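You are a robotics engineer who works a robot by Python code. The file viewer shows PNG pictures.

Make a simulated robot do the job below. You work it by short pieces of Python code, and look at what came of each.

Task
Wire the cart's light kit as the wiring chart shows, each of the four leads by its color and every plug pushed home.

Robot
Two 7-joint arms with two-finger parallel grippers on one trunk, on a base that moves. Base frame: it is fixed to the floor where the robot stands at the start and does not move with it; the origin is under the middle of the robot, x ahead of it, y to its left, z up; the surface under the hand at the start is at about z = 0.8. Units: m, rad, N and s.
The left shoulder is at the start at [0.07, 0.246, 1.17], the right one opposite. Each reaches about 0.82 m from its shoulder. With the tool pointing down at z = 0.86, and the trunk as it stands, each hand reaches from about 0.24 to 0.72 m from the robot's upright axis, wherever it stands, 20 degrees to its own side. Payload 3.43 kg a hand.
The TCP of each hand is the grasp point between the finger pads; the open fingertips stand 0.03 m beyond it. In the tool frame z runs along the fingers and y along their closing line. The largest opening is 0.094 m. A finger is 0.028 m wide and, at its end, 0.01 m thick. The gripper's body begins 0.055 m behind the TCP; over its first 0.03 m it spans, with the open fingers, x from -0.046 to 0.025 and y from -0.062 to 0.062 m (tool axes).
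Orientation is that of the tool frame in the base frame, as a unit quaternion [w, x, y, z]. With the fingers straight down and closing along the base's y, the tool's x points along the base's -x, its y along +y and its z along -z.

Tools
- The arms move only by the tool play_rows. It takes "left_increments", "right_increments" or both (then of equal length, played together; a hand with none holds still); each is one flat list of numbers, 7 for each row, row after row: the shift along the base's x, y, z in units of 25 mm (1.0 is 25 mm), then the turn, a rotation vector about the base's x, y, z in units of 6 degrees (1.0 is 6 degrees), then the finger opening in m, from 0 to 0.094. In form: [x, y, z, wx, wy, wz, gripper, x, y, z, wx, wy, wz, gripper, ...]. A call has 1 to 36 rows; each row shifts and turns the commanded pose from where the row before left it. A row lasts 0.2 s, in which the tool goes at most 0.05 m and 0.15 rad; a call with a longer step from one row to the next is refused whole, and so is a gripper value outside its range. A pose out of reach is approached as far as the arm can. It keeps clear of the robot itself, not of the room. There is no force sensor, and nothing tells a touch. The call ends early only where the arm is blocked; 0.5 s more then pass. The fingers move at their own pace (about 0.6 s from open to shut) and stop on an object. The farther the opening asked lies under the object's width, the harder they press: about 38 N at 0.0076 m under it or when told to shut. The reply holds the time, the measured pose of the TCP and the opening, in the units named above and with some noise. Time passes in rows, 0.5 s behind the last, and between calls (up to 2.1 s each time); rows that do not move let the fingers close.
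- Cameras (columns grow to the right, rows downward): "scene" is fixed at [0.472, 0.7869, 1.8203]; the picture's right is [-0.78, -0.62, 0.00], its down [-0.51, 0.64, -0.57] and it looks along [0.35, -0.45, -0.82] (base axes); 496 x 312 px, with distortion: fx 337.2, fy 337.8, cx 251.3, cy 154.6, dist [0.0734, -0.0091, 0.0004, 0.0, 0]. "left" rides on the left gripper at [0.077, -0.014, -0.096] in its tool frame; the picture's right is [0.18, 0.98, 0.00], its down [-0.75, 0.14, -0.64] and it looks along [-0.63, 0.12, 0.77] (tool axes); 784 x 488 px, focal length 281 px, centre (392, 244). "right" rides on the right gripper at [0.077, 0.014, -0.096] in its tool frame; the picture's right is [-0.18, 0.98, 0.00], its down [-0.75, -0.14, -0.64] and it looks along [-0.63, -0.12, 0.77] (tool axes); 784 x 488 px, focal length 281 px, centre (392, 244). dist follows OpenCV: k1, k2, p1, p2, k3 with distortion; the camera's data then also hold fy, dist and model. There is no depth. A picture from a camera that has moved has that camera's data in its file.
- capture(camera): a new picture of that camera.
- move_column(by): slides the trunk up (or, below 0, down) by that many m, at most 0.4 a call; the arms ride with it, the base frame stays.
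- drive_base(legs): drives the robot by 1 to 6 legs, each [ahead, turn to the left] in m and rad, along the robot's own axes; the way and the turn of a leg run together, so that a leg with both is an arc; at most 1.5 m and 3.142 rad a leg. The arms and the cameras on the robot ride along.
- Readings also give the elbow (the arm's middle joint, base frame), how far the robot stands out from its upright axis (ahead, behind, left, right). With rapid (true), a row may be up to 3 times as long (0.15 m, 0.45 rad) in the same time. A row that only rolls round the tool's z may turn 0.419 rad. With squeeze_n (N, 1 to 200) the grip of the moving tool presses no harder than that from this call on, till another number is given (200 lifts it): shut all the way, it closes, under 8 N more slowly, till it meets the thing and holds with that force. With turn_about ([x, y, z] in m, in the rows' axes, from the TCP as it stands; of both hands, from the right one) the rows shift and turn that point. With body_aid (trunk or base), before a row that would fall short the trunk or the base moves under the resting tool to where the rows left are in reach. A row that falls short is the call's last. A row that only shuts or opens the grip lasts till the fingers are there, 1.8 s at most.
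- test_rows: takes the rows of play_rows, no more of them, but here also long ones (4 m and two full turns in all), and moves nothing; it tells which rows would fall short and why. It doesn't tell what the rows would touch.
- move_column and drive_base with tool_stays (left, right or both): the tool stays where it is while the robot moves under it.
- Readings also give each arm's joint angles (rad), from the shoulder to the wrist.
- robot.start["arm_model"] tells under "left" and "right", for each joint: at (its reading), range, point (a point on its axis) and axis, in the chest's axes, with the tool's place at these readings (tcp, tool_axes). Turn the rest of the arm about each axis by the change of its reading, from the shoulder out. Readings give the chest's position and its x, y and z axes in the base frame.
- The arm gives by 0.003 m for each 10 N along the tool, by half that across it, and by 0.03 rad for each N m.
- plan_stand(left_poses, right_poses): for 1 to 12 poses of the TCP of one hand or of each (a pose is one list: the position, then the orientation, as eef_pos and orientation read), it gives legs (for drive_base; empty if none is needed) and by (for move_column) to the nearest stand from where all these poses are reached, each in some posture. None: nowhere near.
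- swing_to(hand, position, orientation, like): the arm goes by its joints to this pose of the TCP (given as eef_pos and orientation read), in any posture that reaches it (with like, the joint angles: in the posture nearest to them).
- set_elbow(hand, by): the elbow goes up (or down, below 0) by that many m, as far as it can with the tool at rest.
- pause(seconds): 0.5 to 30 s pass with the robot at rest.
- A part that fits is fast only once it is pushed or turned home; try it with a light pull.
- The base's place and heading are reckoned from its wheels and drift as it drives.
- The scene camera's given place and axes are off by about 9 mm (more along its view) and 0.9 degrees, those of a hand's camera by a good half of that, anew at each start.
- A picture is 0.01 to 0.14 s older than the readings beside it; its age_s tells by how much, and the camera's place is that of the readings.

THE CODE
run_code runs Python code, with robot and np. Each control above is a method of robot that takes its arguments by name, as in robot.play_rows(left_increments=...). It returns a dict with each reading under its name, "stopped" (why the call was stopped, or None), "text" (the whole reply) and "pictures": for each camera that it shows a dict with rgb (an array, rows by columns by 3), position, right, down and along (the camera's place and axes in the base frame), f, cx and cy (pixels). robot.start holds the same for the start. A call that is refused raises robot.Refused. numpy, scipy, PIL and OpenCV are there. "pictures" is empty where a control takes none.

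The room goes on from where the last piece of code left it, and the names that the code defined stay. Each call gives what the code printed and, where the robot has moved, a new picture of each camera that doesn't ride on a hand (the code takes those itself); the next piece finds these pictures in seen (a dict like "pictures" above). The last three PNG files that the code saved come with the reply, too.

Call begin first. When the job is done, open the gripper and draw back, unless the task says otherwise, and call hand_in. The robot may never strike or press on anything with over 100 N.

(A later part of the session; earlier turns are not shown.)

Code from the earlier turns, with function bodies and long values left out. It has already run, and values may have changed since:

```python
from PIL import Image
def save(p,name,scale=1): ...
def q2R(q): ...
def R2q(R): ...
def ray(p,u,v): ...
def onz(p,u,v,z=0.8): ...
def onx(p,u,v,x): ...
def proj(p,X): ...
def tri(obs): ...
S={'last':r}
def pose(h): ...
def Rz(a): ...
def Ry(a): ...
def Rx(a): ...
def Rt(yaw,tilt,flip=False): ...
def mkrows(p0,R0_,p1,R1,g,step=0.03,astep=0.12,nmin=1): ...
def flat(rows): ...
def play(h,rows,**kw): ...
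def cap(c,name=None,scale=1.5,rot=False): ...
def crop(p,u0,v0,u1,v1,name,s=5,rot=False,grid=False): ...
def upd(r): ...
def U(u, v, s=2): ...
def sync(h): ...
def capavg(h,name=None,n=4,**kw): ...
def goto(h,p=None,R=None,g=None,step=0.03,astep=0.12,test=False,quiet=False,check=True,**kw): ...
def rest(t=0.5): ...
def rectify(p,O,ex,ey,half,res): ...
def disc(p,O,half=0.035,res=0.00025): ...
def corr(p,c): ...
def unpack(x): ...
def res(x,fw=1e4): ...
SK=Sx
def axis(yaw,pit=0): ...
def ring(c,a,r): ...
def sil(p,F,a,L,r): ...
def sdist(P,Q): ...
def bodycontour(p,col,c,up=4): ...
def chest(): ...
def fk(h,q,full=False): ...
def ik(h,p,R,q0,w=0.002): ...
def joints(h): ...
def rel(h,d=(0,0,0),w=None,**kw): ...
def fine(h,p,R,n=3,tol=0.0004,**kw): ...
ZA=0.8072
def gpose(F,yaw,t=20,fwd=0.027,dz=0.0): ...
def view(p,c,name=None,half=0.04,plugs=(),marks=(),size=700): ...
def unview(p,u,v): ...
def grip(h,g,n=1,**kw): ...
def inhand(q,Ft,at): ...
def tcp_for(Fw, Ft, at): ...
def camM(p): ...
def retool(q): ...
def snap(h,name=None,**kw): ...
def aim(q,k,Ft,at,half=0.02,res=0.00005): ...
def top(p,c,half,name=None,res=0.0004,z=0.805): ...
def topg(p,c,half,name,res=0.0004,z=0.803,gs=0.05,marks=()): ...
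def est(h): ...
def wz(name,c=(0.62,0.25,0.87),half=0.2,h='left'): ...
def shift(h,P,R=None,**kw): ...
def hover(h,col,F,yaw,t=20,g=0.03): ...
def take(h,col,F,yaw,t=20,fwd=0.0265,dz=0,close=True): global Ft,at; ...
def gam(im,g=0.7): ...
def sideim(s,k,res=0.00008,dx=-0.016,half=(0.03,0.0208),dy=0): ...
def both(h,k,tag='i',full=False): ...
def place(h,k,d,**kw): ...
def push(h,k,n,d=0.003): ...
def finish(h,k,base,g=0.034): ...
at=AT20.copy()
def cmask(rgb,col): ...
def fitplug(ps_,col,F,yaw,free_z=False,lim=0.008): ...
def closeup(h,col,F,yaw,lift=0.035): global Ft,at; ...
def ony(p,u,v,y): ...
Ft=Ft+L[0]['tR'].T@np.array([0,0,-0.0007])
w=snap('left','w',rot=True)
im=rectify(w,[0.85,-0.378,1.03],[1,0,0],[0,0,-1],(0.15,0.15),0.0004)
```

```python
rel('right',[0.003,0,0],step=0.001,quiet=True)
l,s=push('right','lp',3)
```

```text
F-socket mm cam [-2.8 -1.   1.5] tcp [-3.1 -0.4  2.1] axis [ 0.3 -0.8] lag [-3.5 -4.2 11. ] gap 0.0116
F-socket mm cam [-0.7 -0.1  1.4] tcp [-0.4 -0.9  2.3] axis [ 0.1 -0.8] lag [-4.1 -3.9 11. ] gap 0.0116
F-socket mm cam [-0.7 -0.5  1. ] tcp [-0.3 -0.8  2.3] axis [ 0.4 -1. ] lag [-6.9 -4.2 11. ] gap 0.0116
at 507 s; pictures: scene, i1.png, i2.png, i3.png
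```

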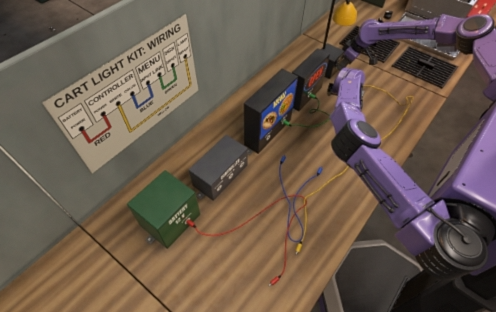

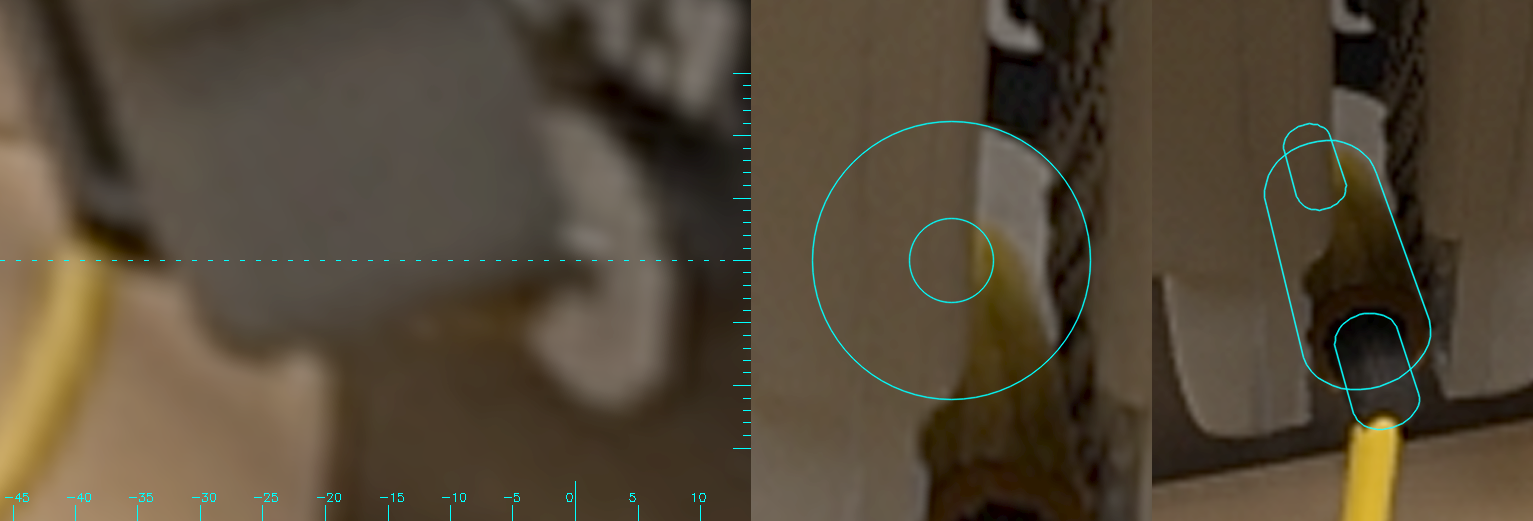

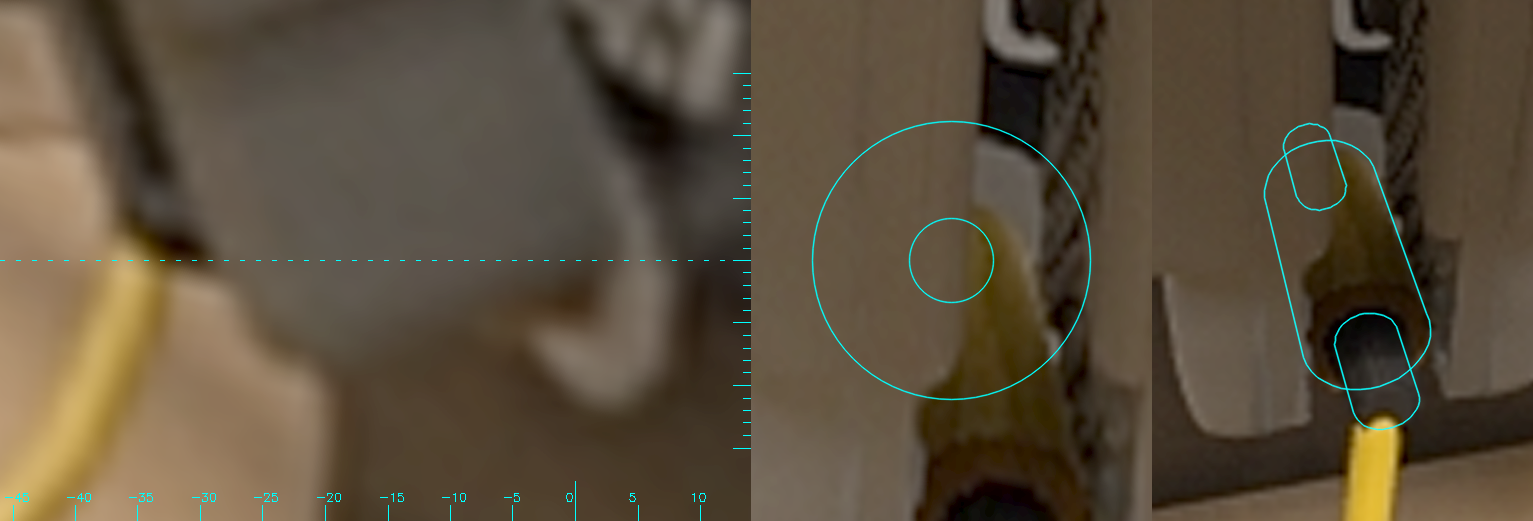

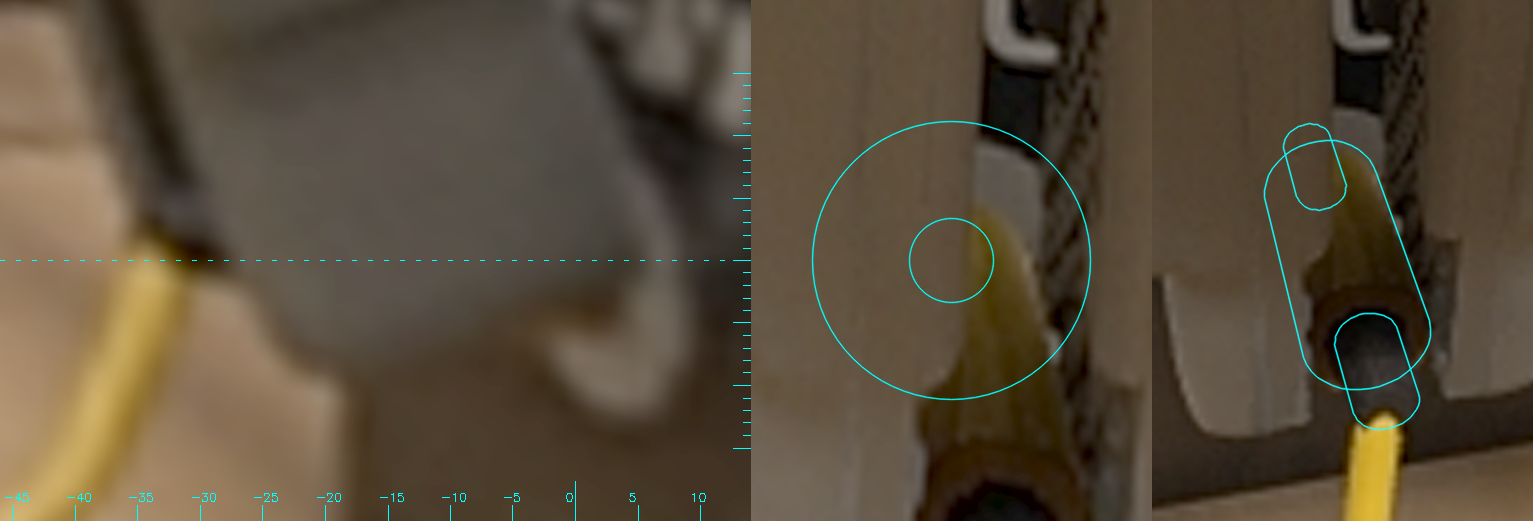

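```python
finish('right','lp',0.0)
```

```text
F-socket mm cam [-0.6 -1.6  0.3] tcp [ 1.1 -1.   0.2] axis [ 0.4 -1.5] lag [-9.  -4.8  9.8] gap 0.0117
F-socket mm cam [ 0.6 -1.3  1.6] tcp [-0.  -1.7 -0.3] axis [ 0.3 -0.4] lag [ 1.6 -4.9  9.7] gap 0.0116
right gap 0.0337 [ 0.8797 -0.3781  0.8737]
at 516 s; pictures: scene, i1.png, i2.png, i3.png
```

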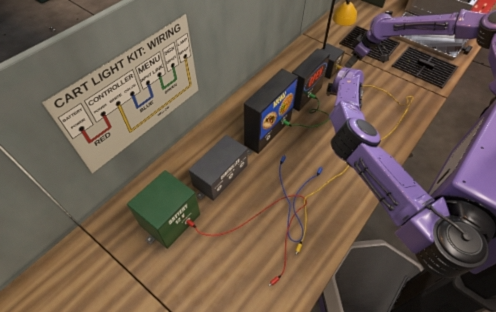

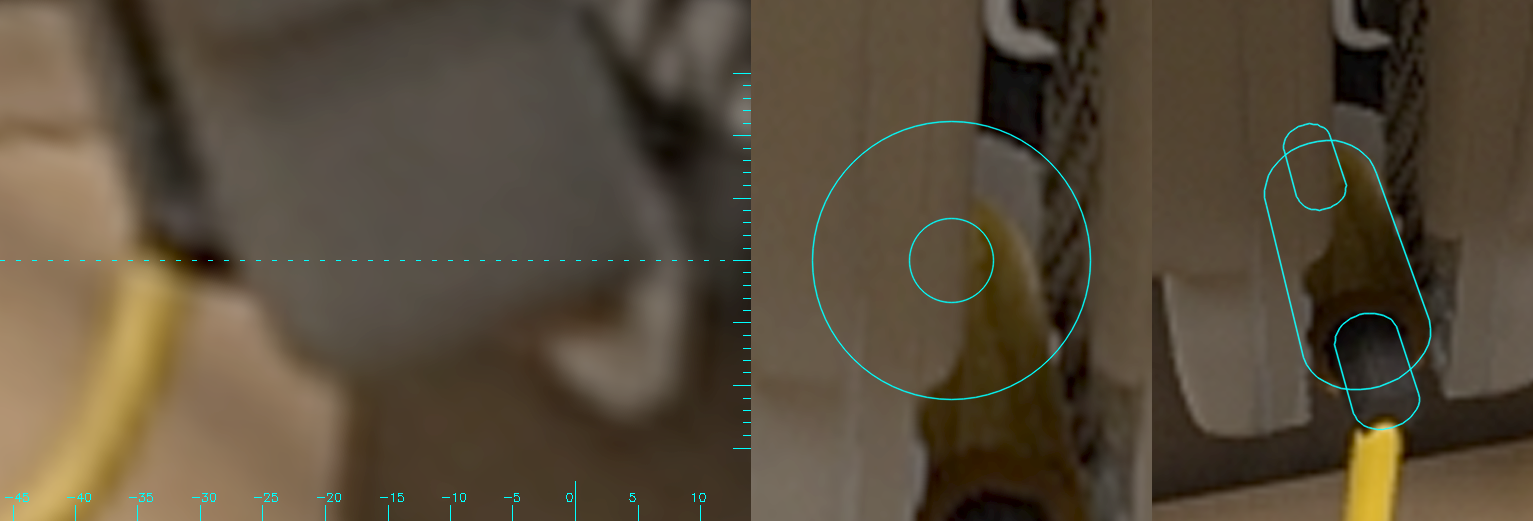

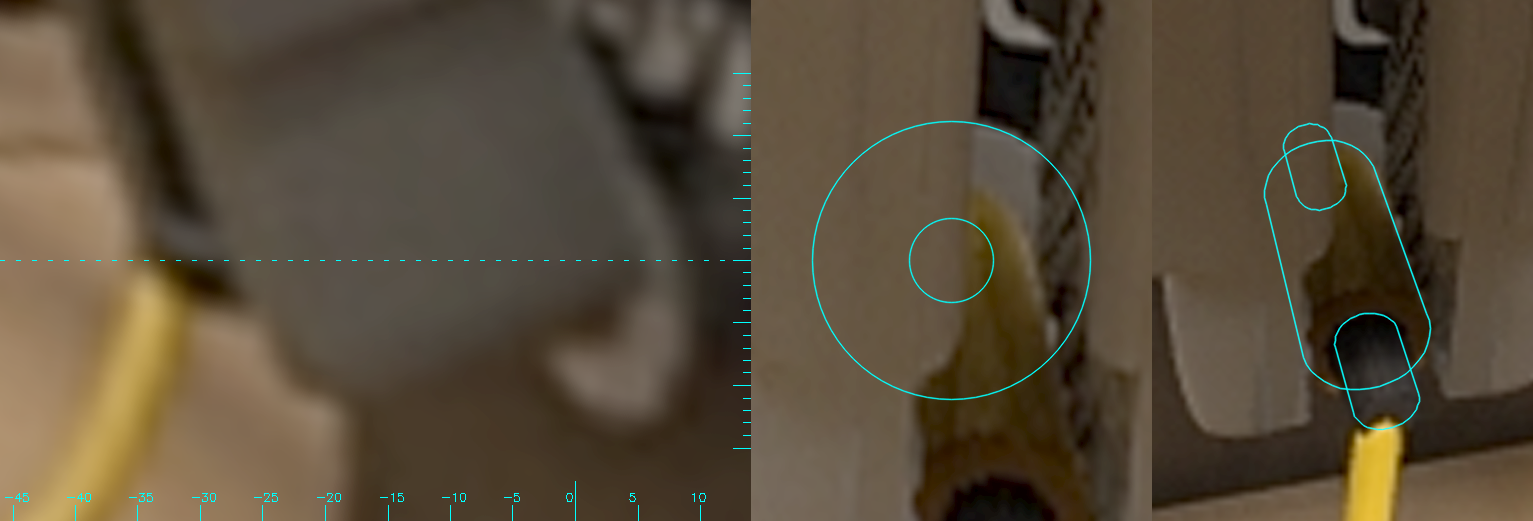

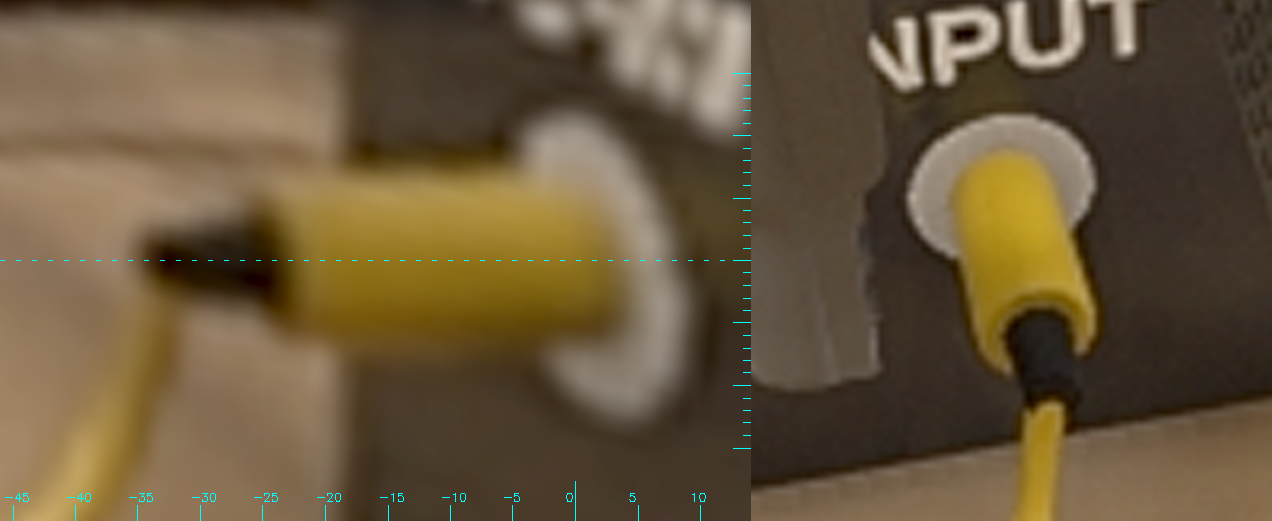

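```python
goto('left',[0.74,0.10,1.0],Rt(-50,25),quiet=True); goto('left',[0.70,0.33,1.0],Rt(0,-5))
goto('right',[0.76,-0.36,0.95],Rt(0,15),quiet=True); goto('right',[0.72,-0.10,1.0],Rt(60,25),g=0.094)
t7=snap('left','t7',rot=True,scale=2)
goto('left',[0.76,0.25,1.0],Rt(0,-5)); rest(); t8=snap('left','t8',rot=True,scale=2)
topg(t7,(0.66,0.33),(0.28,0.15),'top',res=0.0004,z=ZA)
```

```text
left at [0.6993 0.3299 0.9985] err [-0.7 -0.1 -1.5] ang [-0.26  0.27 -0.68] gap 0.0931
right at [ 0.7222 -0.102   1.012 ] err [ 2.2 -2.  12. ] ang [-0.16 -0.05  0.09] gap 0.0934
left at [0.7612 0.25   0.9997] err [ 1.2  0.  -0.3] ang [-0.02  0.5  -0.57] gap 0.0931
at 526 s; pictures: scene, t7.png, t8.png, top.png
```

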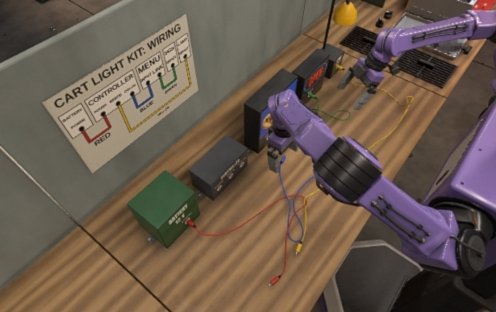

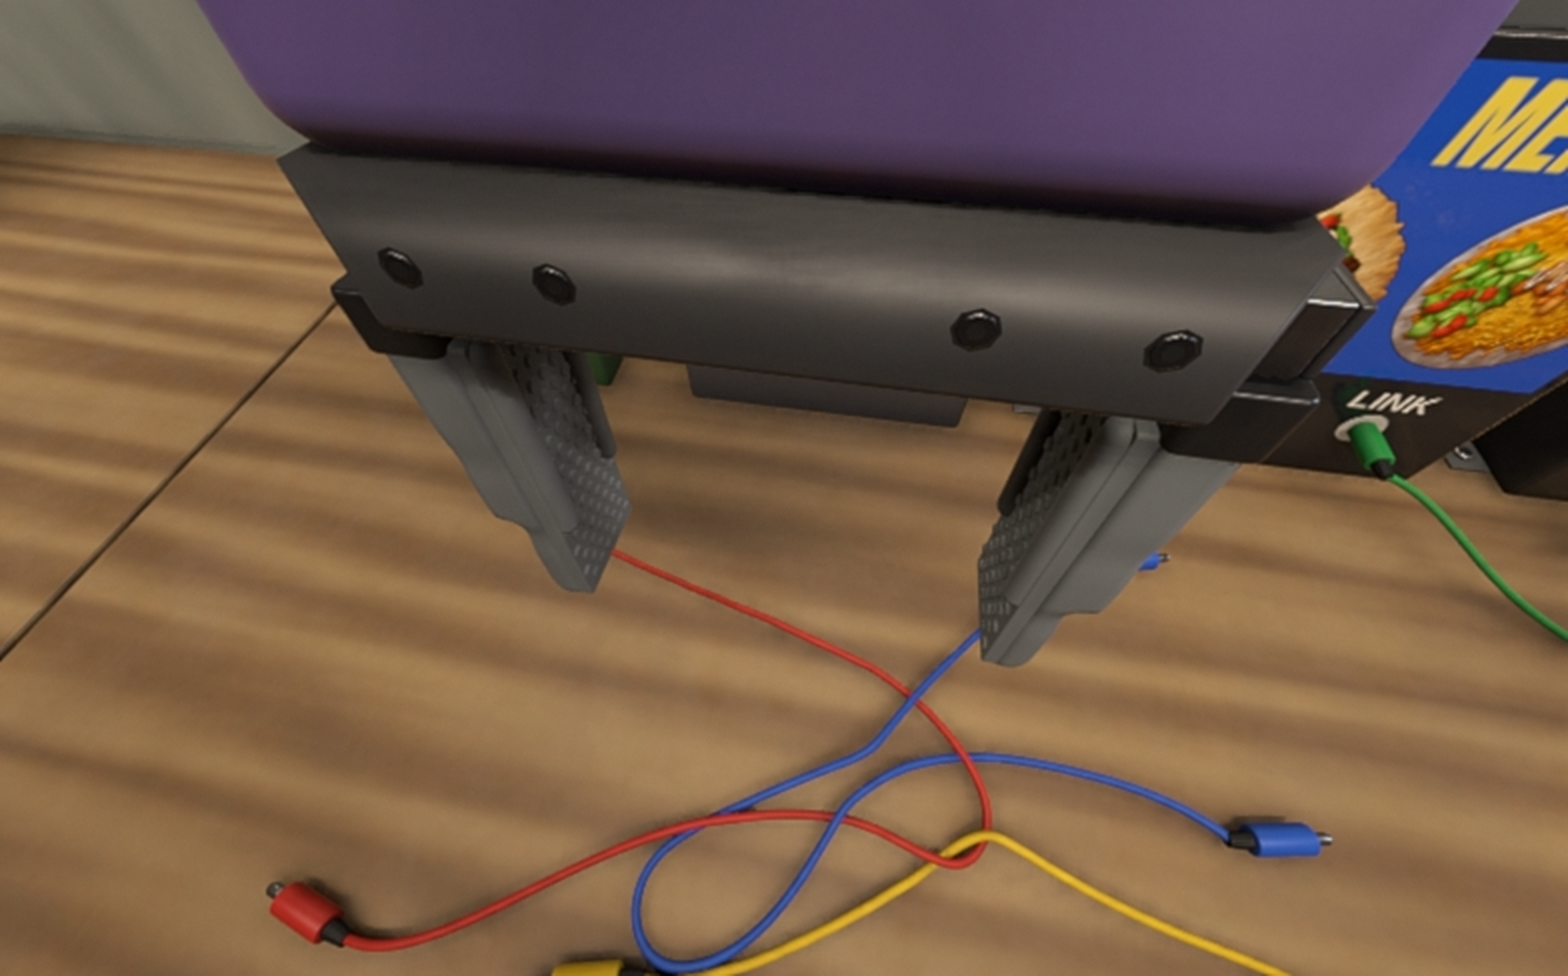

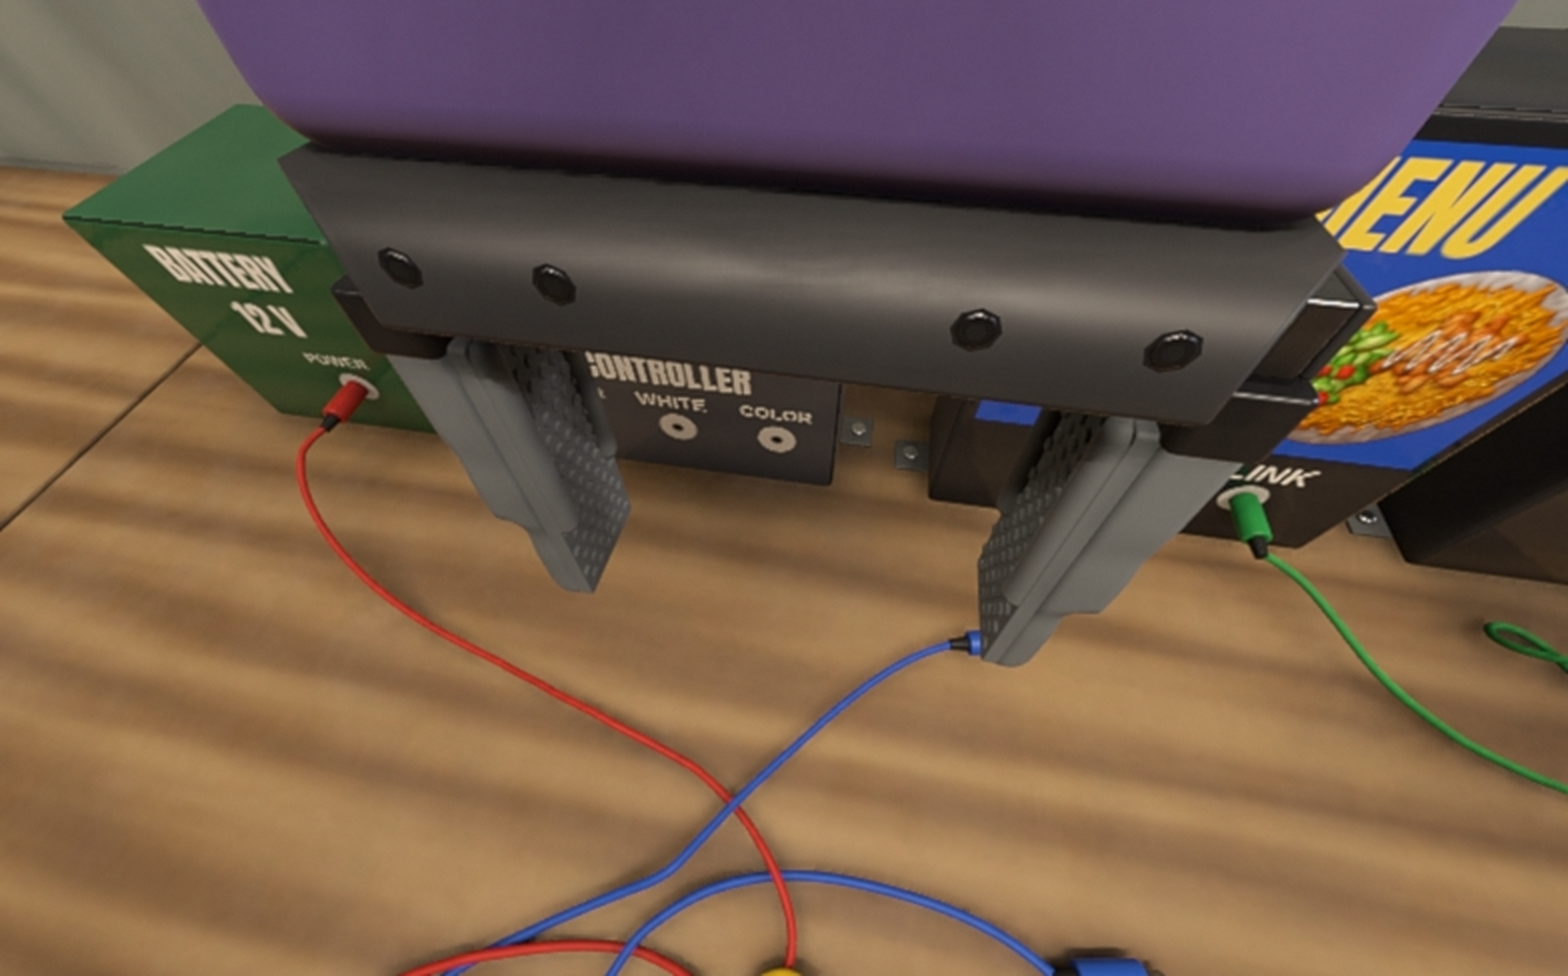

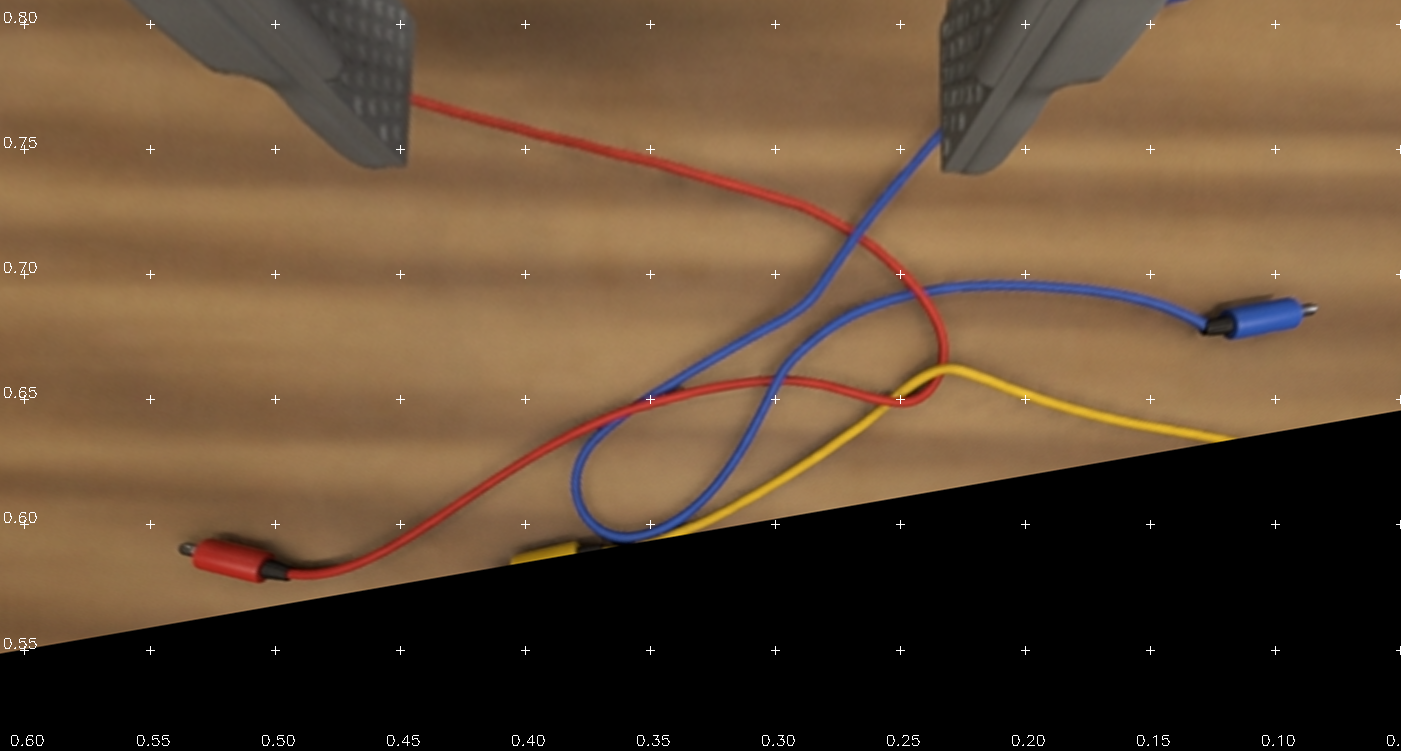

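```python
F,yaw=fitplug([t7],'r',[0.589,0.532,ZA],78)
goto('left',[0.65,0.45,0.97],Rt(45,10),quiet=True)
F,yaw=hover('left','r',F,yaw); print(joints('left'))
```

```text
r F [0.5888 0.5292 0.8072] yaw 76.8 r 5.82 rms 0.48
r F [0.5879 0.531  0.8072] yaw 75.8 r 5.47 rms 0.54
r F [0.5885 0.5318 0.8072] yaw 76.6 r 5.75 rms 0.82
r F [0.5883 0.5314 0.8072] yaw 76.1 r 5.68 rms 0.89
[ 2.271 -0.288 -0.433  2.361 -1.056  0.248  2.196]
at 532 s; pictures: scene, h1.png, h2.png, v.png
```

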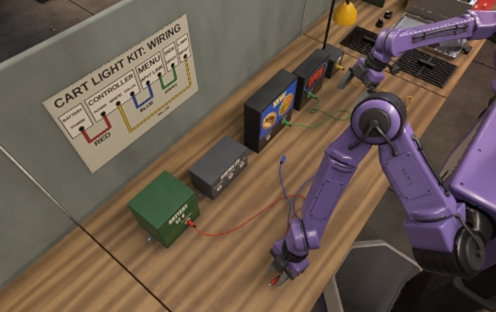

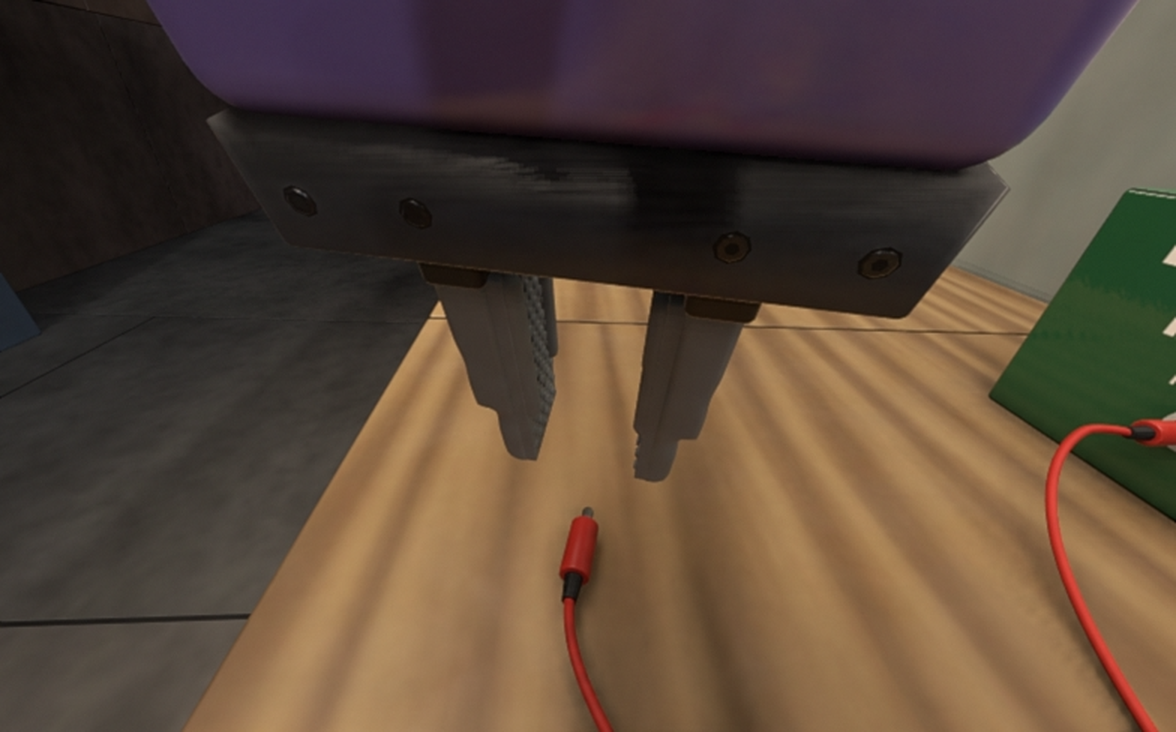

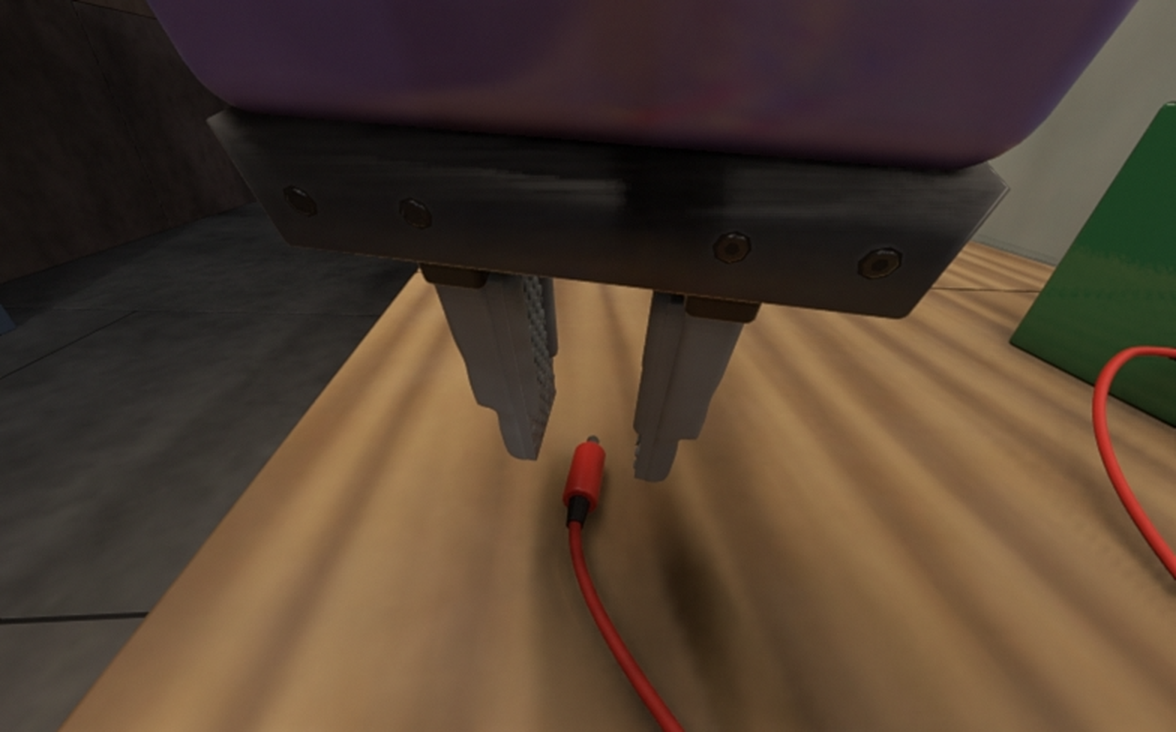

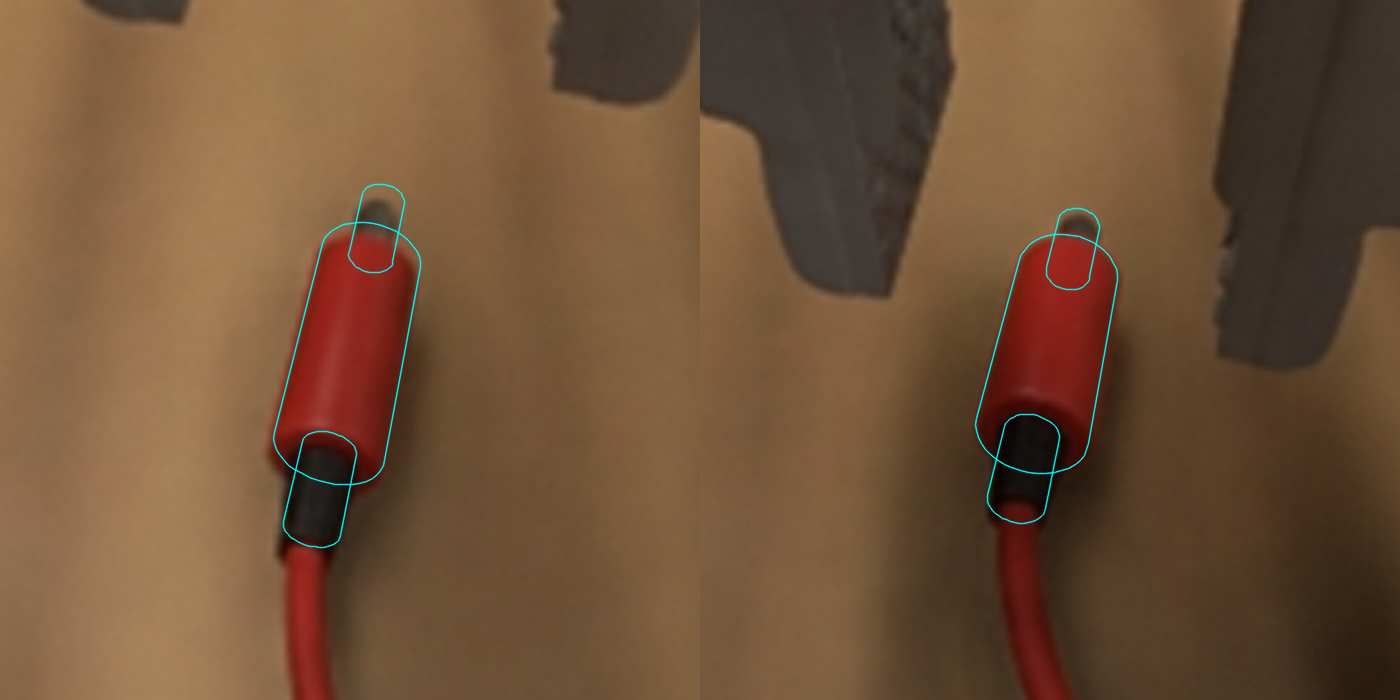

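```python
def down(h,F,yaw,fwd=0.0275,dz=-0.0005):
    P,R=gpose(F,yaw,fwd=fwd,dz=dz)
    shift(h,P+[0,0,0.008],R,step=0.008,quiet=True); shift(h,P,R,step=0.003,quiet=True); rest()
    e=est(h); print('grasp err',np.round((e-P)*1000,1))
    if abs(e[2]-P[2])>0.001 or abs((e-P)@axis(yaw))>0.0012:
        shift(h,P,R,quiet=True); rest(); e=est(h); print('grasp err',np.round((e-P)*1000,1))
F=F-axis(yaw)*0.001
down('left',F,yaw); L=closeup('left','r',F,yaw); print(joints('left'))
```

```text
grasp err [0.2 0.5 0.5]
r F [0.5887 0.5277 0.8072] yaw 76.6 r 5.83 rms 1.03
in tool [-0.0148 -0.0009  0.0332] [-0.9369  0.0108  0.3496] fwd 0.025476488035886476
left gap 0.0177 [0.582  0.5053 0.8344]
left gap 0.011 [0.5821 0.5052 0.8342]
left at [0.5811 0.5055 0.8701] err [ 1.1  3.  -1.8] ang [-0.05  0.11 -0.48] gap 0.011
[ 2.354 -0.208 -0.401  2.382 -0.834  0.145  1.965]
at 538 s; pictures: scene, lift.png, v.png
```

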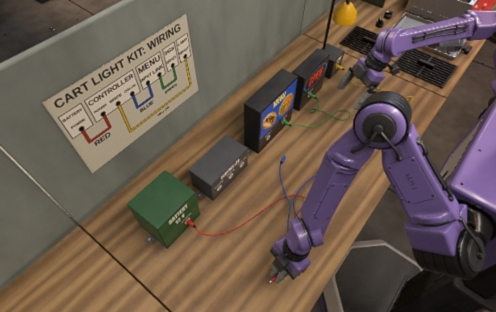

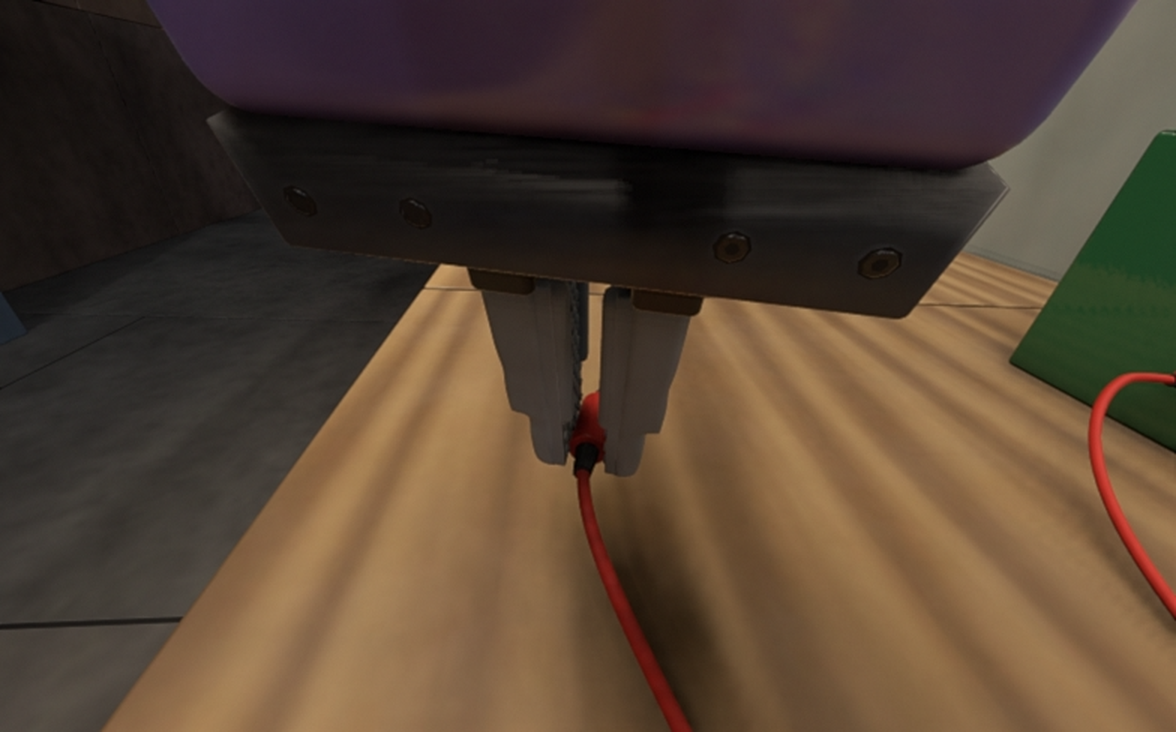

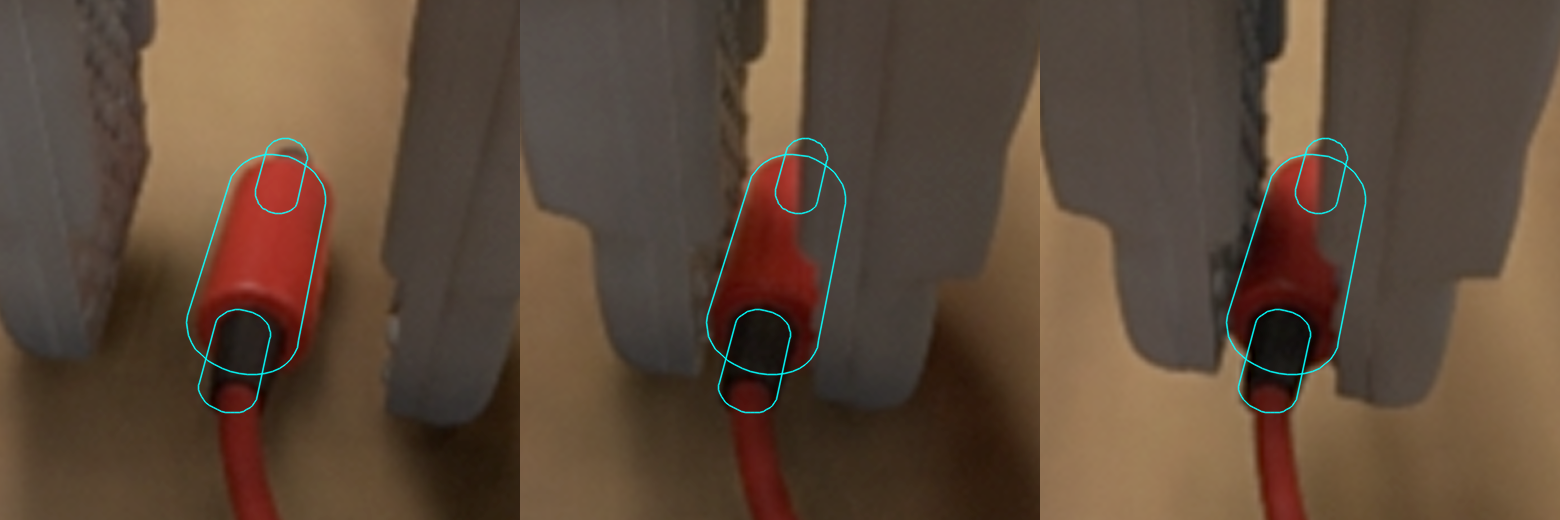

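```python
goto('left',[0.68,0.47,0.90],Rt(35,20),step=0.012,astep=0.08)
P,R=tcp_for(SK['cP']-[0.05,0,0],Ft,at)
goto('left',P,R,step=0.012,astep=0.08); print(joints('left'),S['last']['left_elbow'])
```

```text
left at [0.6825 0.4699 0.8995] err [ 2.5 -0.1 -0.5] ang [ 0.06  0.01 -0.51] gap 0.011
left at [0.826  0.4027 0.8692] err [ 0.6  1.5 -2.7] ang [-0.07  0.29 -0.25] gap 0.011
[ 2.185  0.515  0.26   1.686 -1.136 -0.464  0.908] [0.5471, 0.4843, 1.2897]
at 543 s; pictures: scene
```

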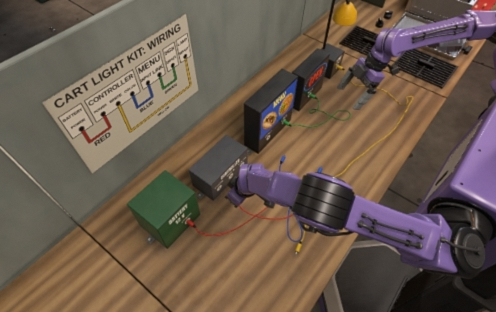

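```python
goto('right',[0.78,0.12,0.95],Rt(76,32),quiet=True); goto('right',[0.805,0.27,0.885],Rt(76,32))
place('left','cP',0.025,step=0.01,quiet=True); place('left','cP',0.016,step=0.005,quiet=True); rest()
l,s=both('left','cP',full=True)
```

```text
right at [0.8049 0.2652 0.8971] err [-0.1 -4.8 12.1] ang [-0.41  0.11  0.24] gap 0.0934
F-socket mm cam [-15.5  -0.3  -0.5] tcp [-16.9   1.2  -1. ] axis [-0.1  0.1] lag [ 0.6  1.6 -2.4] gap 0.011
at 550 s; pictures: scene, i_own.png, i_side.png, i.png
```

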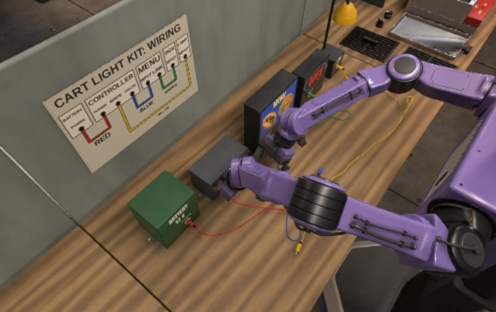

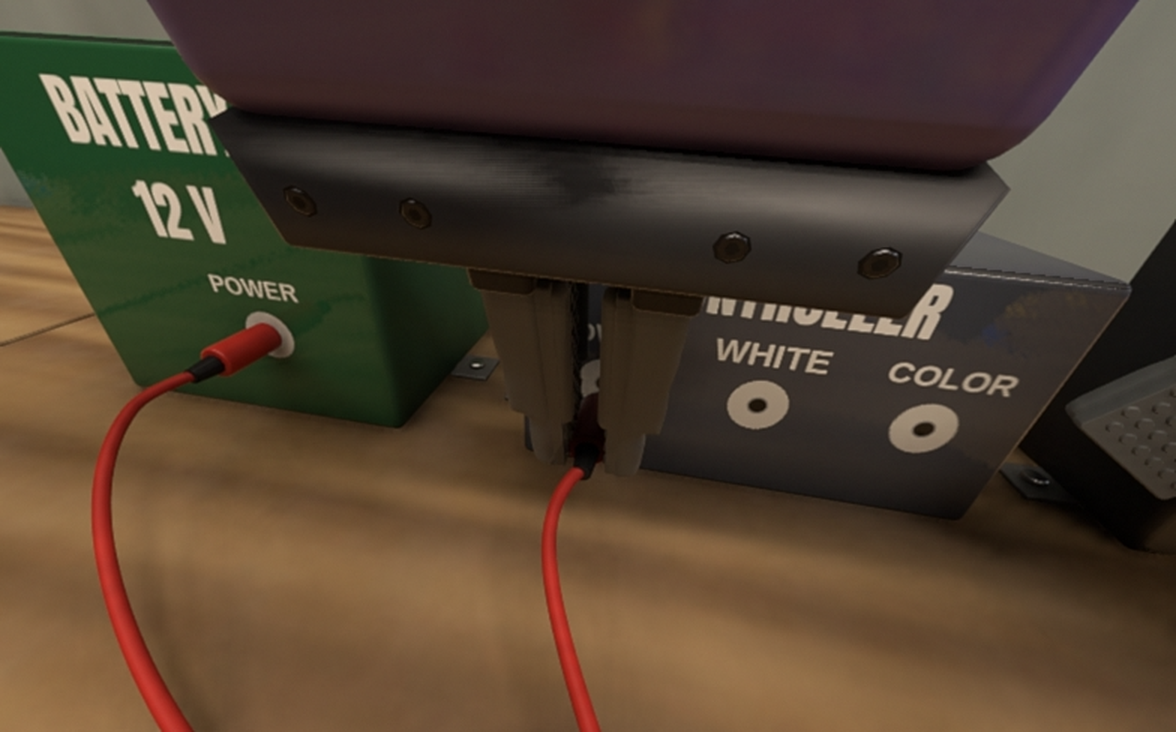

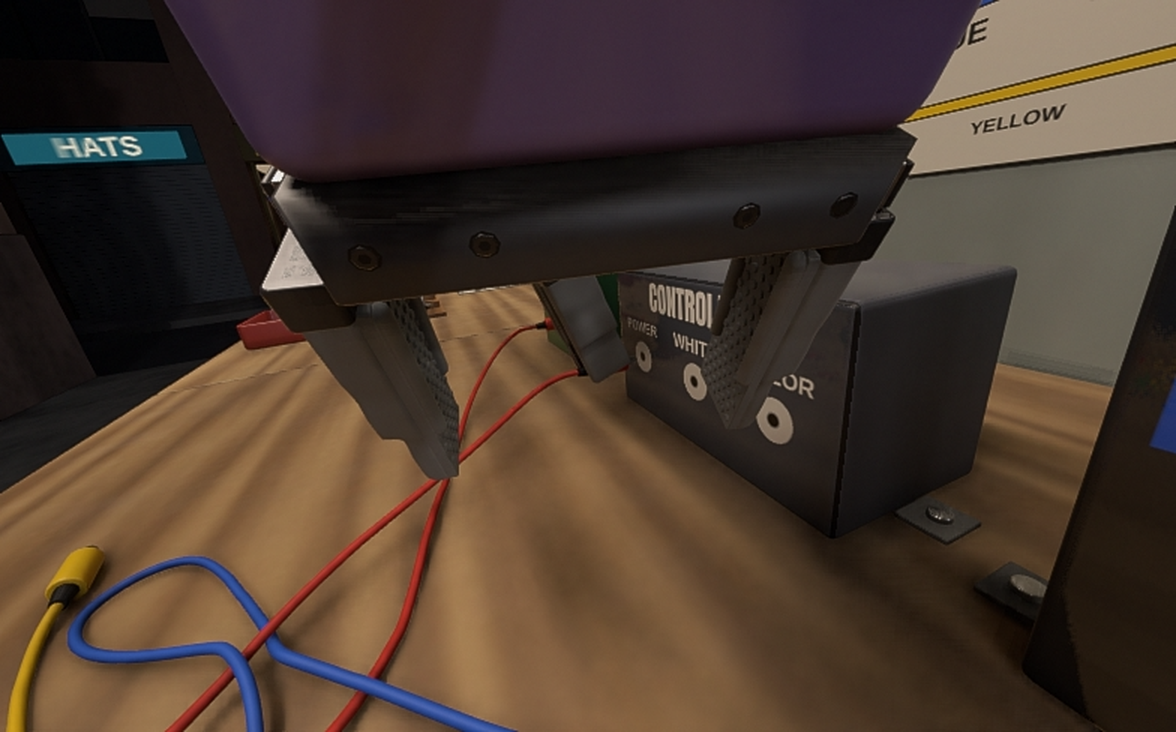

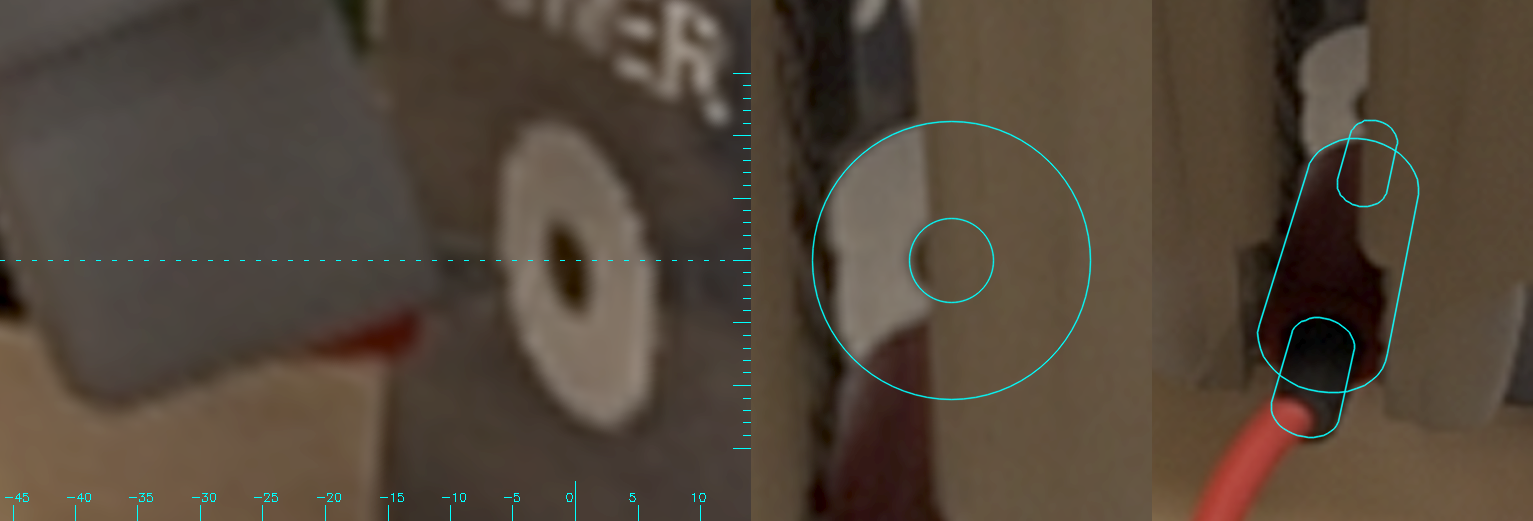

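```python
rel('left',[0.005,0,0],step=0.002,quiet=True); l,s=both('left','cP','i1')
rel('left',[0.006,0,0],step=0.0015,quiet=True); l,s=both('left','cP','i2')
```

```text
F-socket mm cam [-9.6  1.4 -0.1] tcp [-9.   0.2 -0.6] axis [0.1 0.2] lag [ 2.5  1.9 -2. ] gap 0.0111
F-socket mm cam [-7.5  0.7 -1.6] tcp [-6.2  0.2 -0.6] axis [-0.1 -0.3] lag [-0.8  1.7 -2.5] gap 0.0111
at 552 s; pictures: scene, i1.png, i2.png
```

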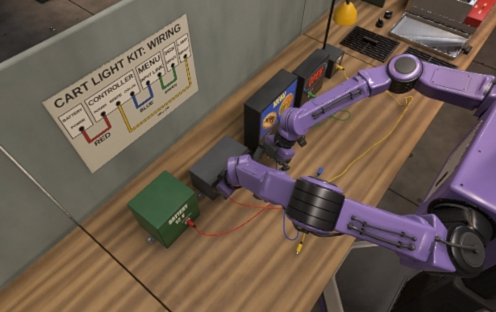

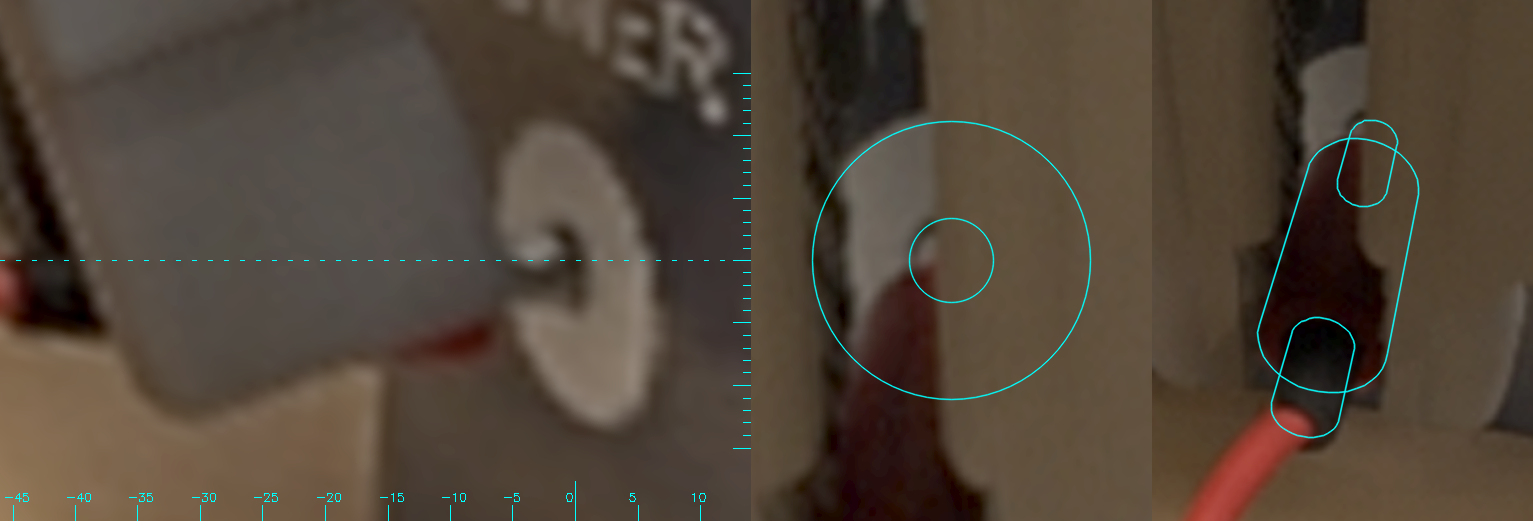

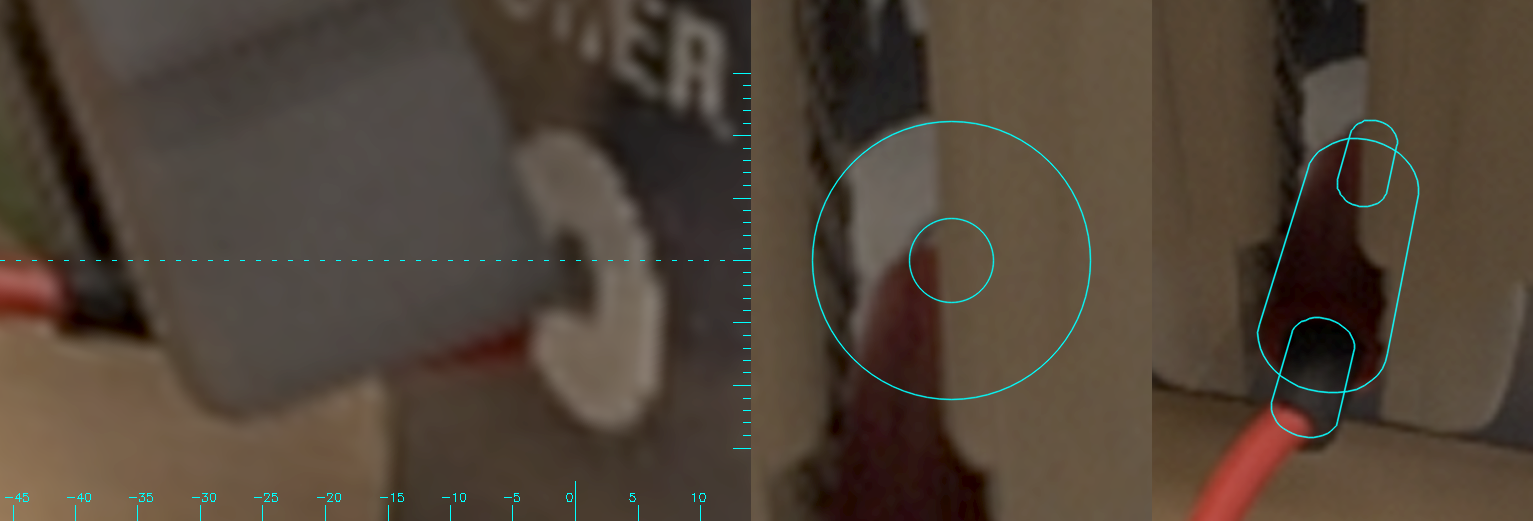

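```python
rel('left',[0.002,0,0],step=0.001,quiet=True)
l,s=push('left','cP',3)
```

```text
F-socket mm cam [-0.8 -0.4  0.1] tcp [-1.4  0.9 -0.6] axis [-0.2 -0.4] lag [-0.   1.5 -1.6] gap 0.0111
F-socket mm cam [-0.9  0.3 -0.3] tcp [-0.9  0.8 -0.6] axis [-0.3 -0.5] lag [-2.8  1.9 -1.8] gap 0.0111
F-socket mm cam [-0.6 -0.2 -1. ] tcp [-1.1  0.7 -0.9] axis [-0.2 -0.8] lag [-5.5  1.5 -2.1] gap 0.0111
at 557 s; pictures: scene, i1.png, i2.png, i3.png
```

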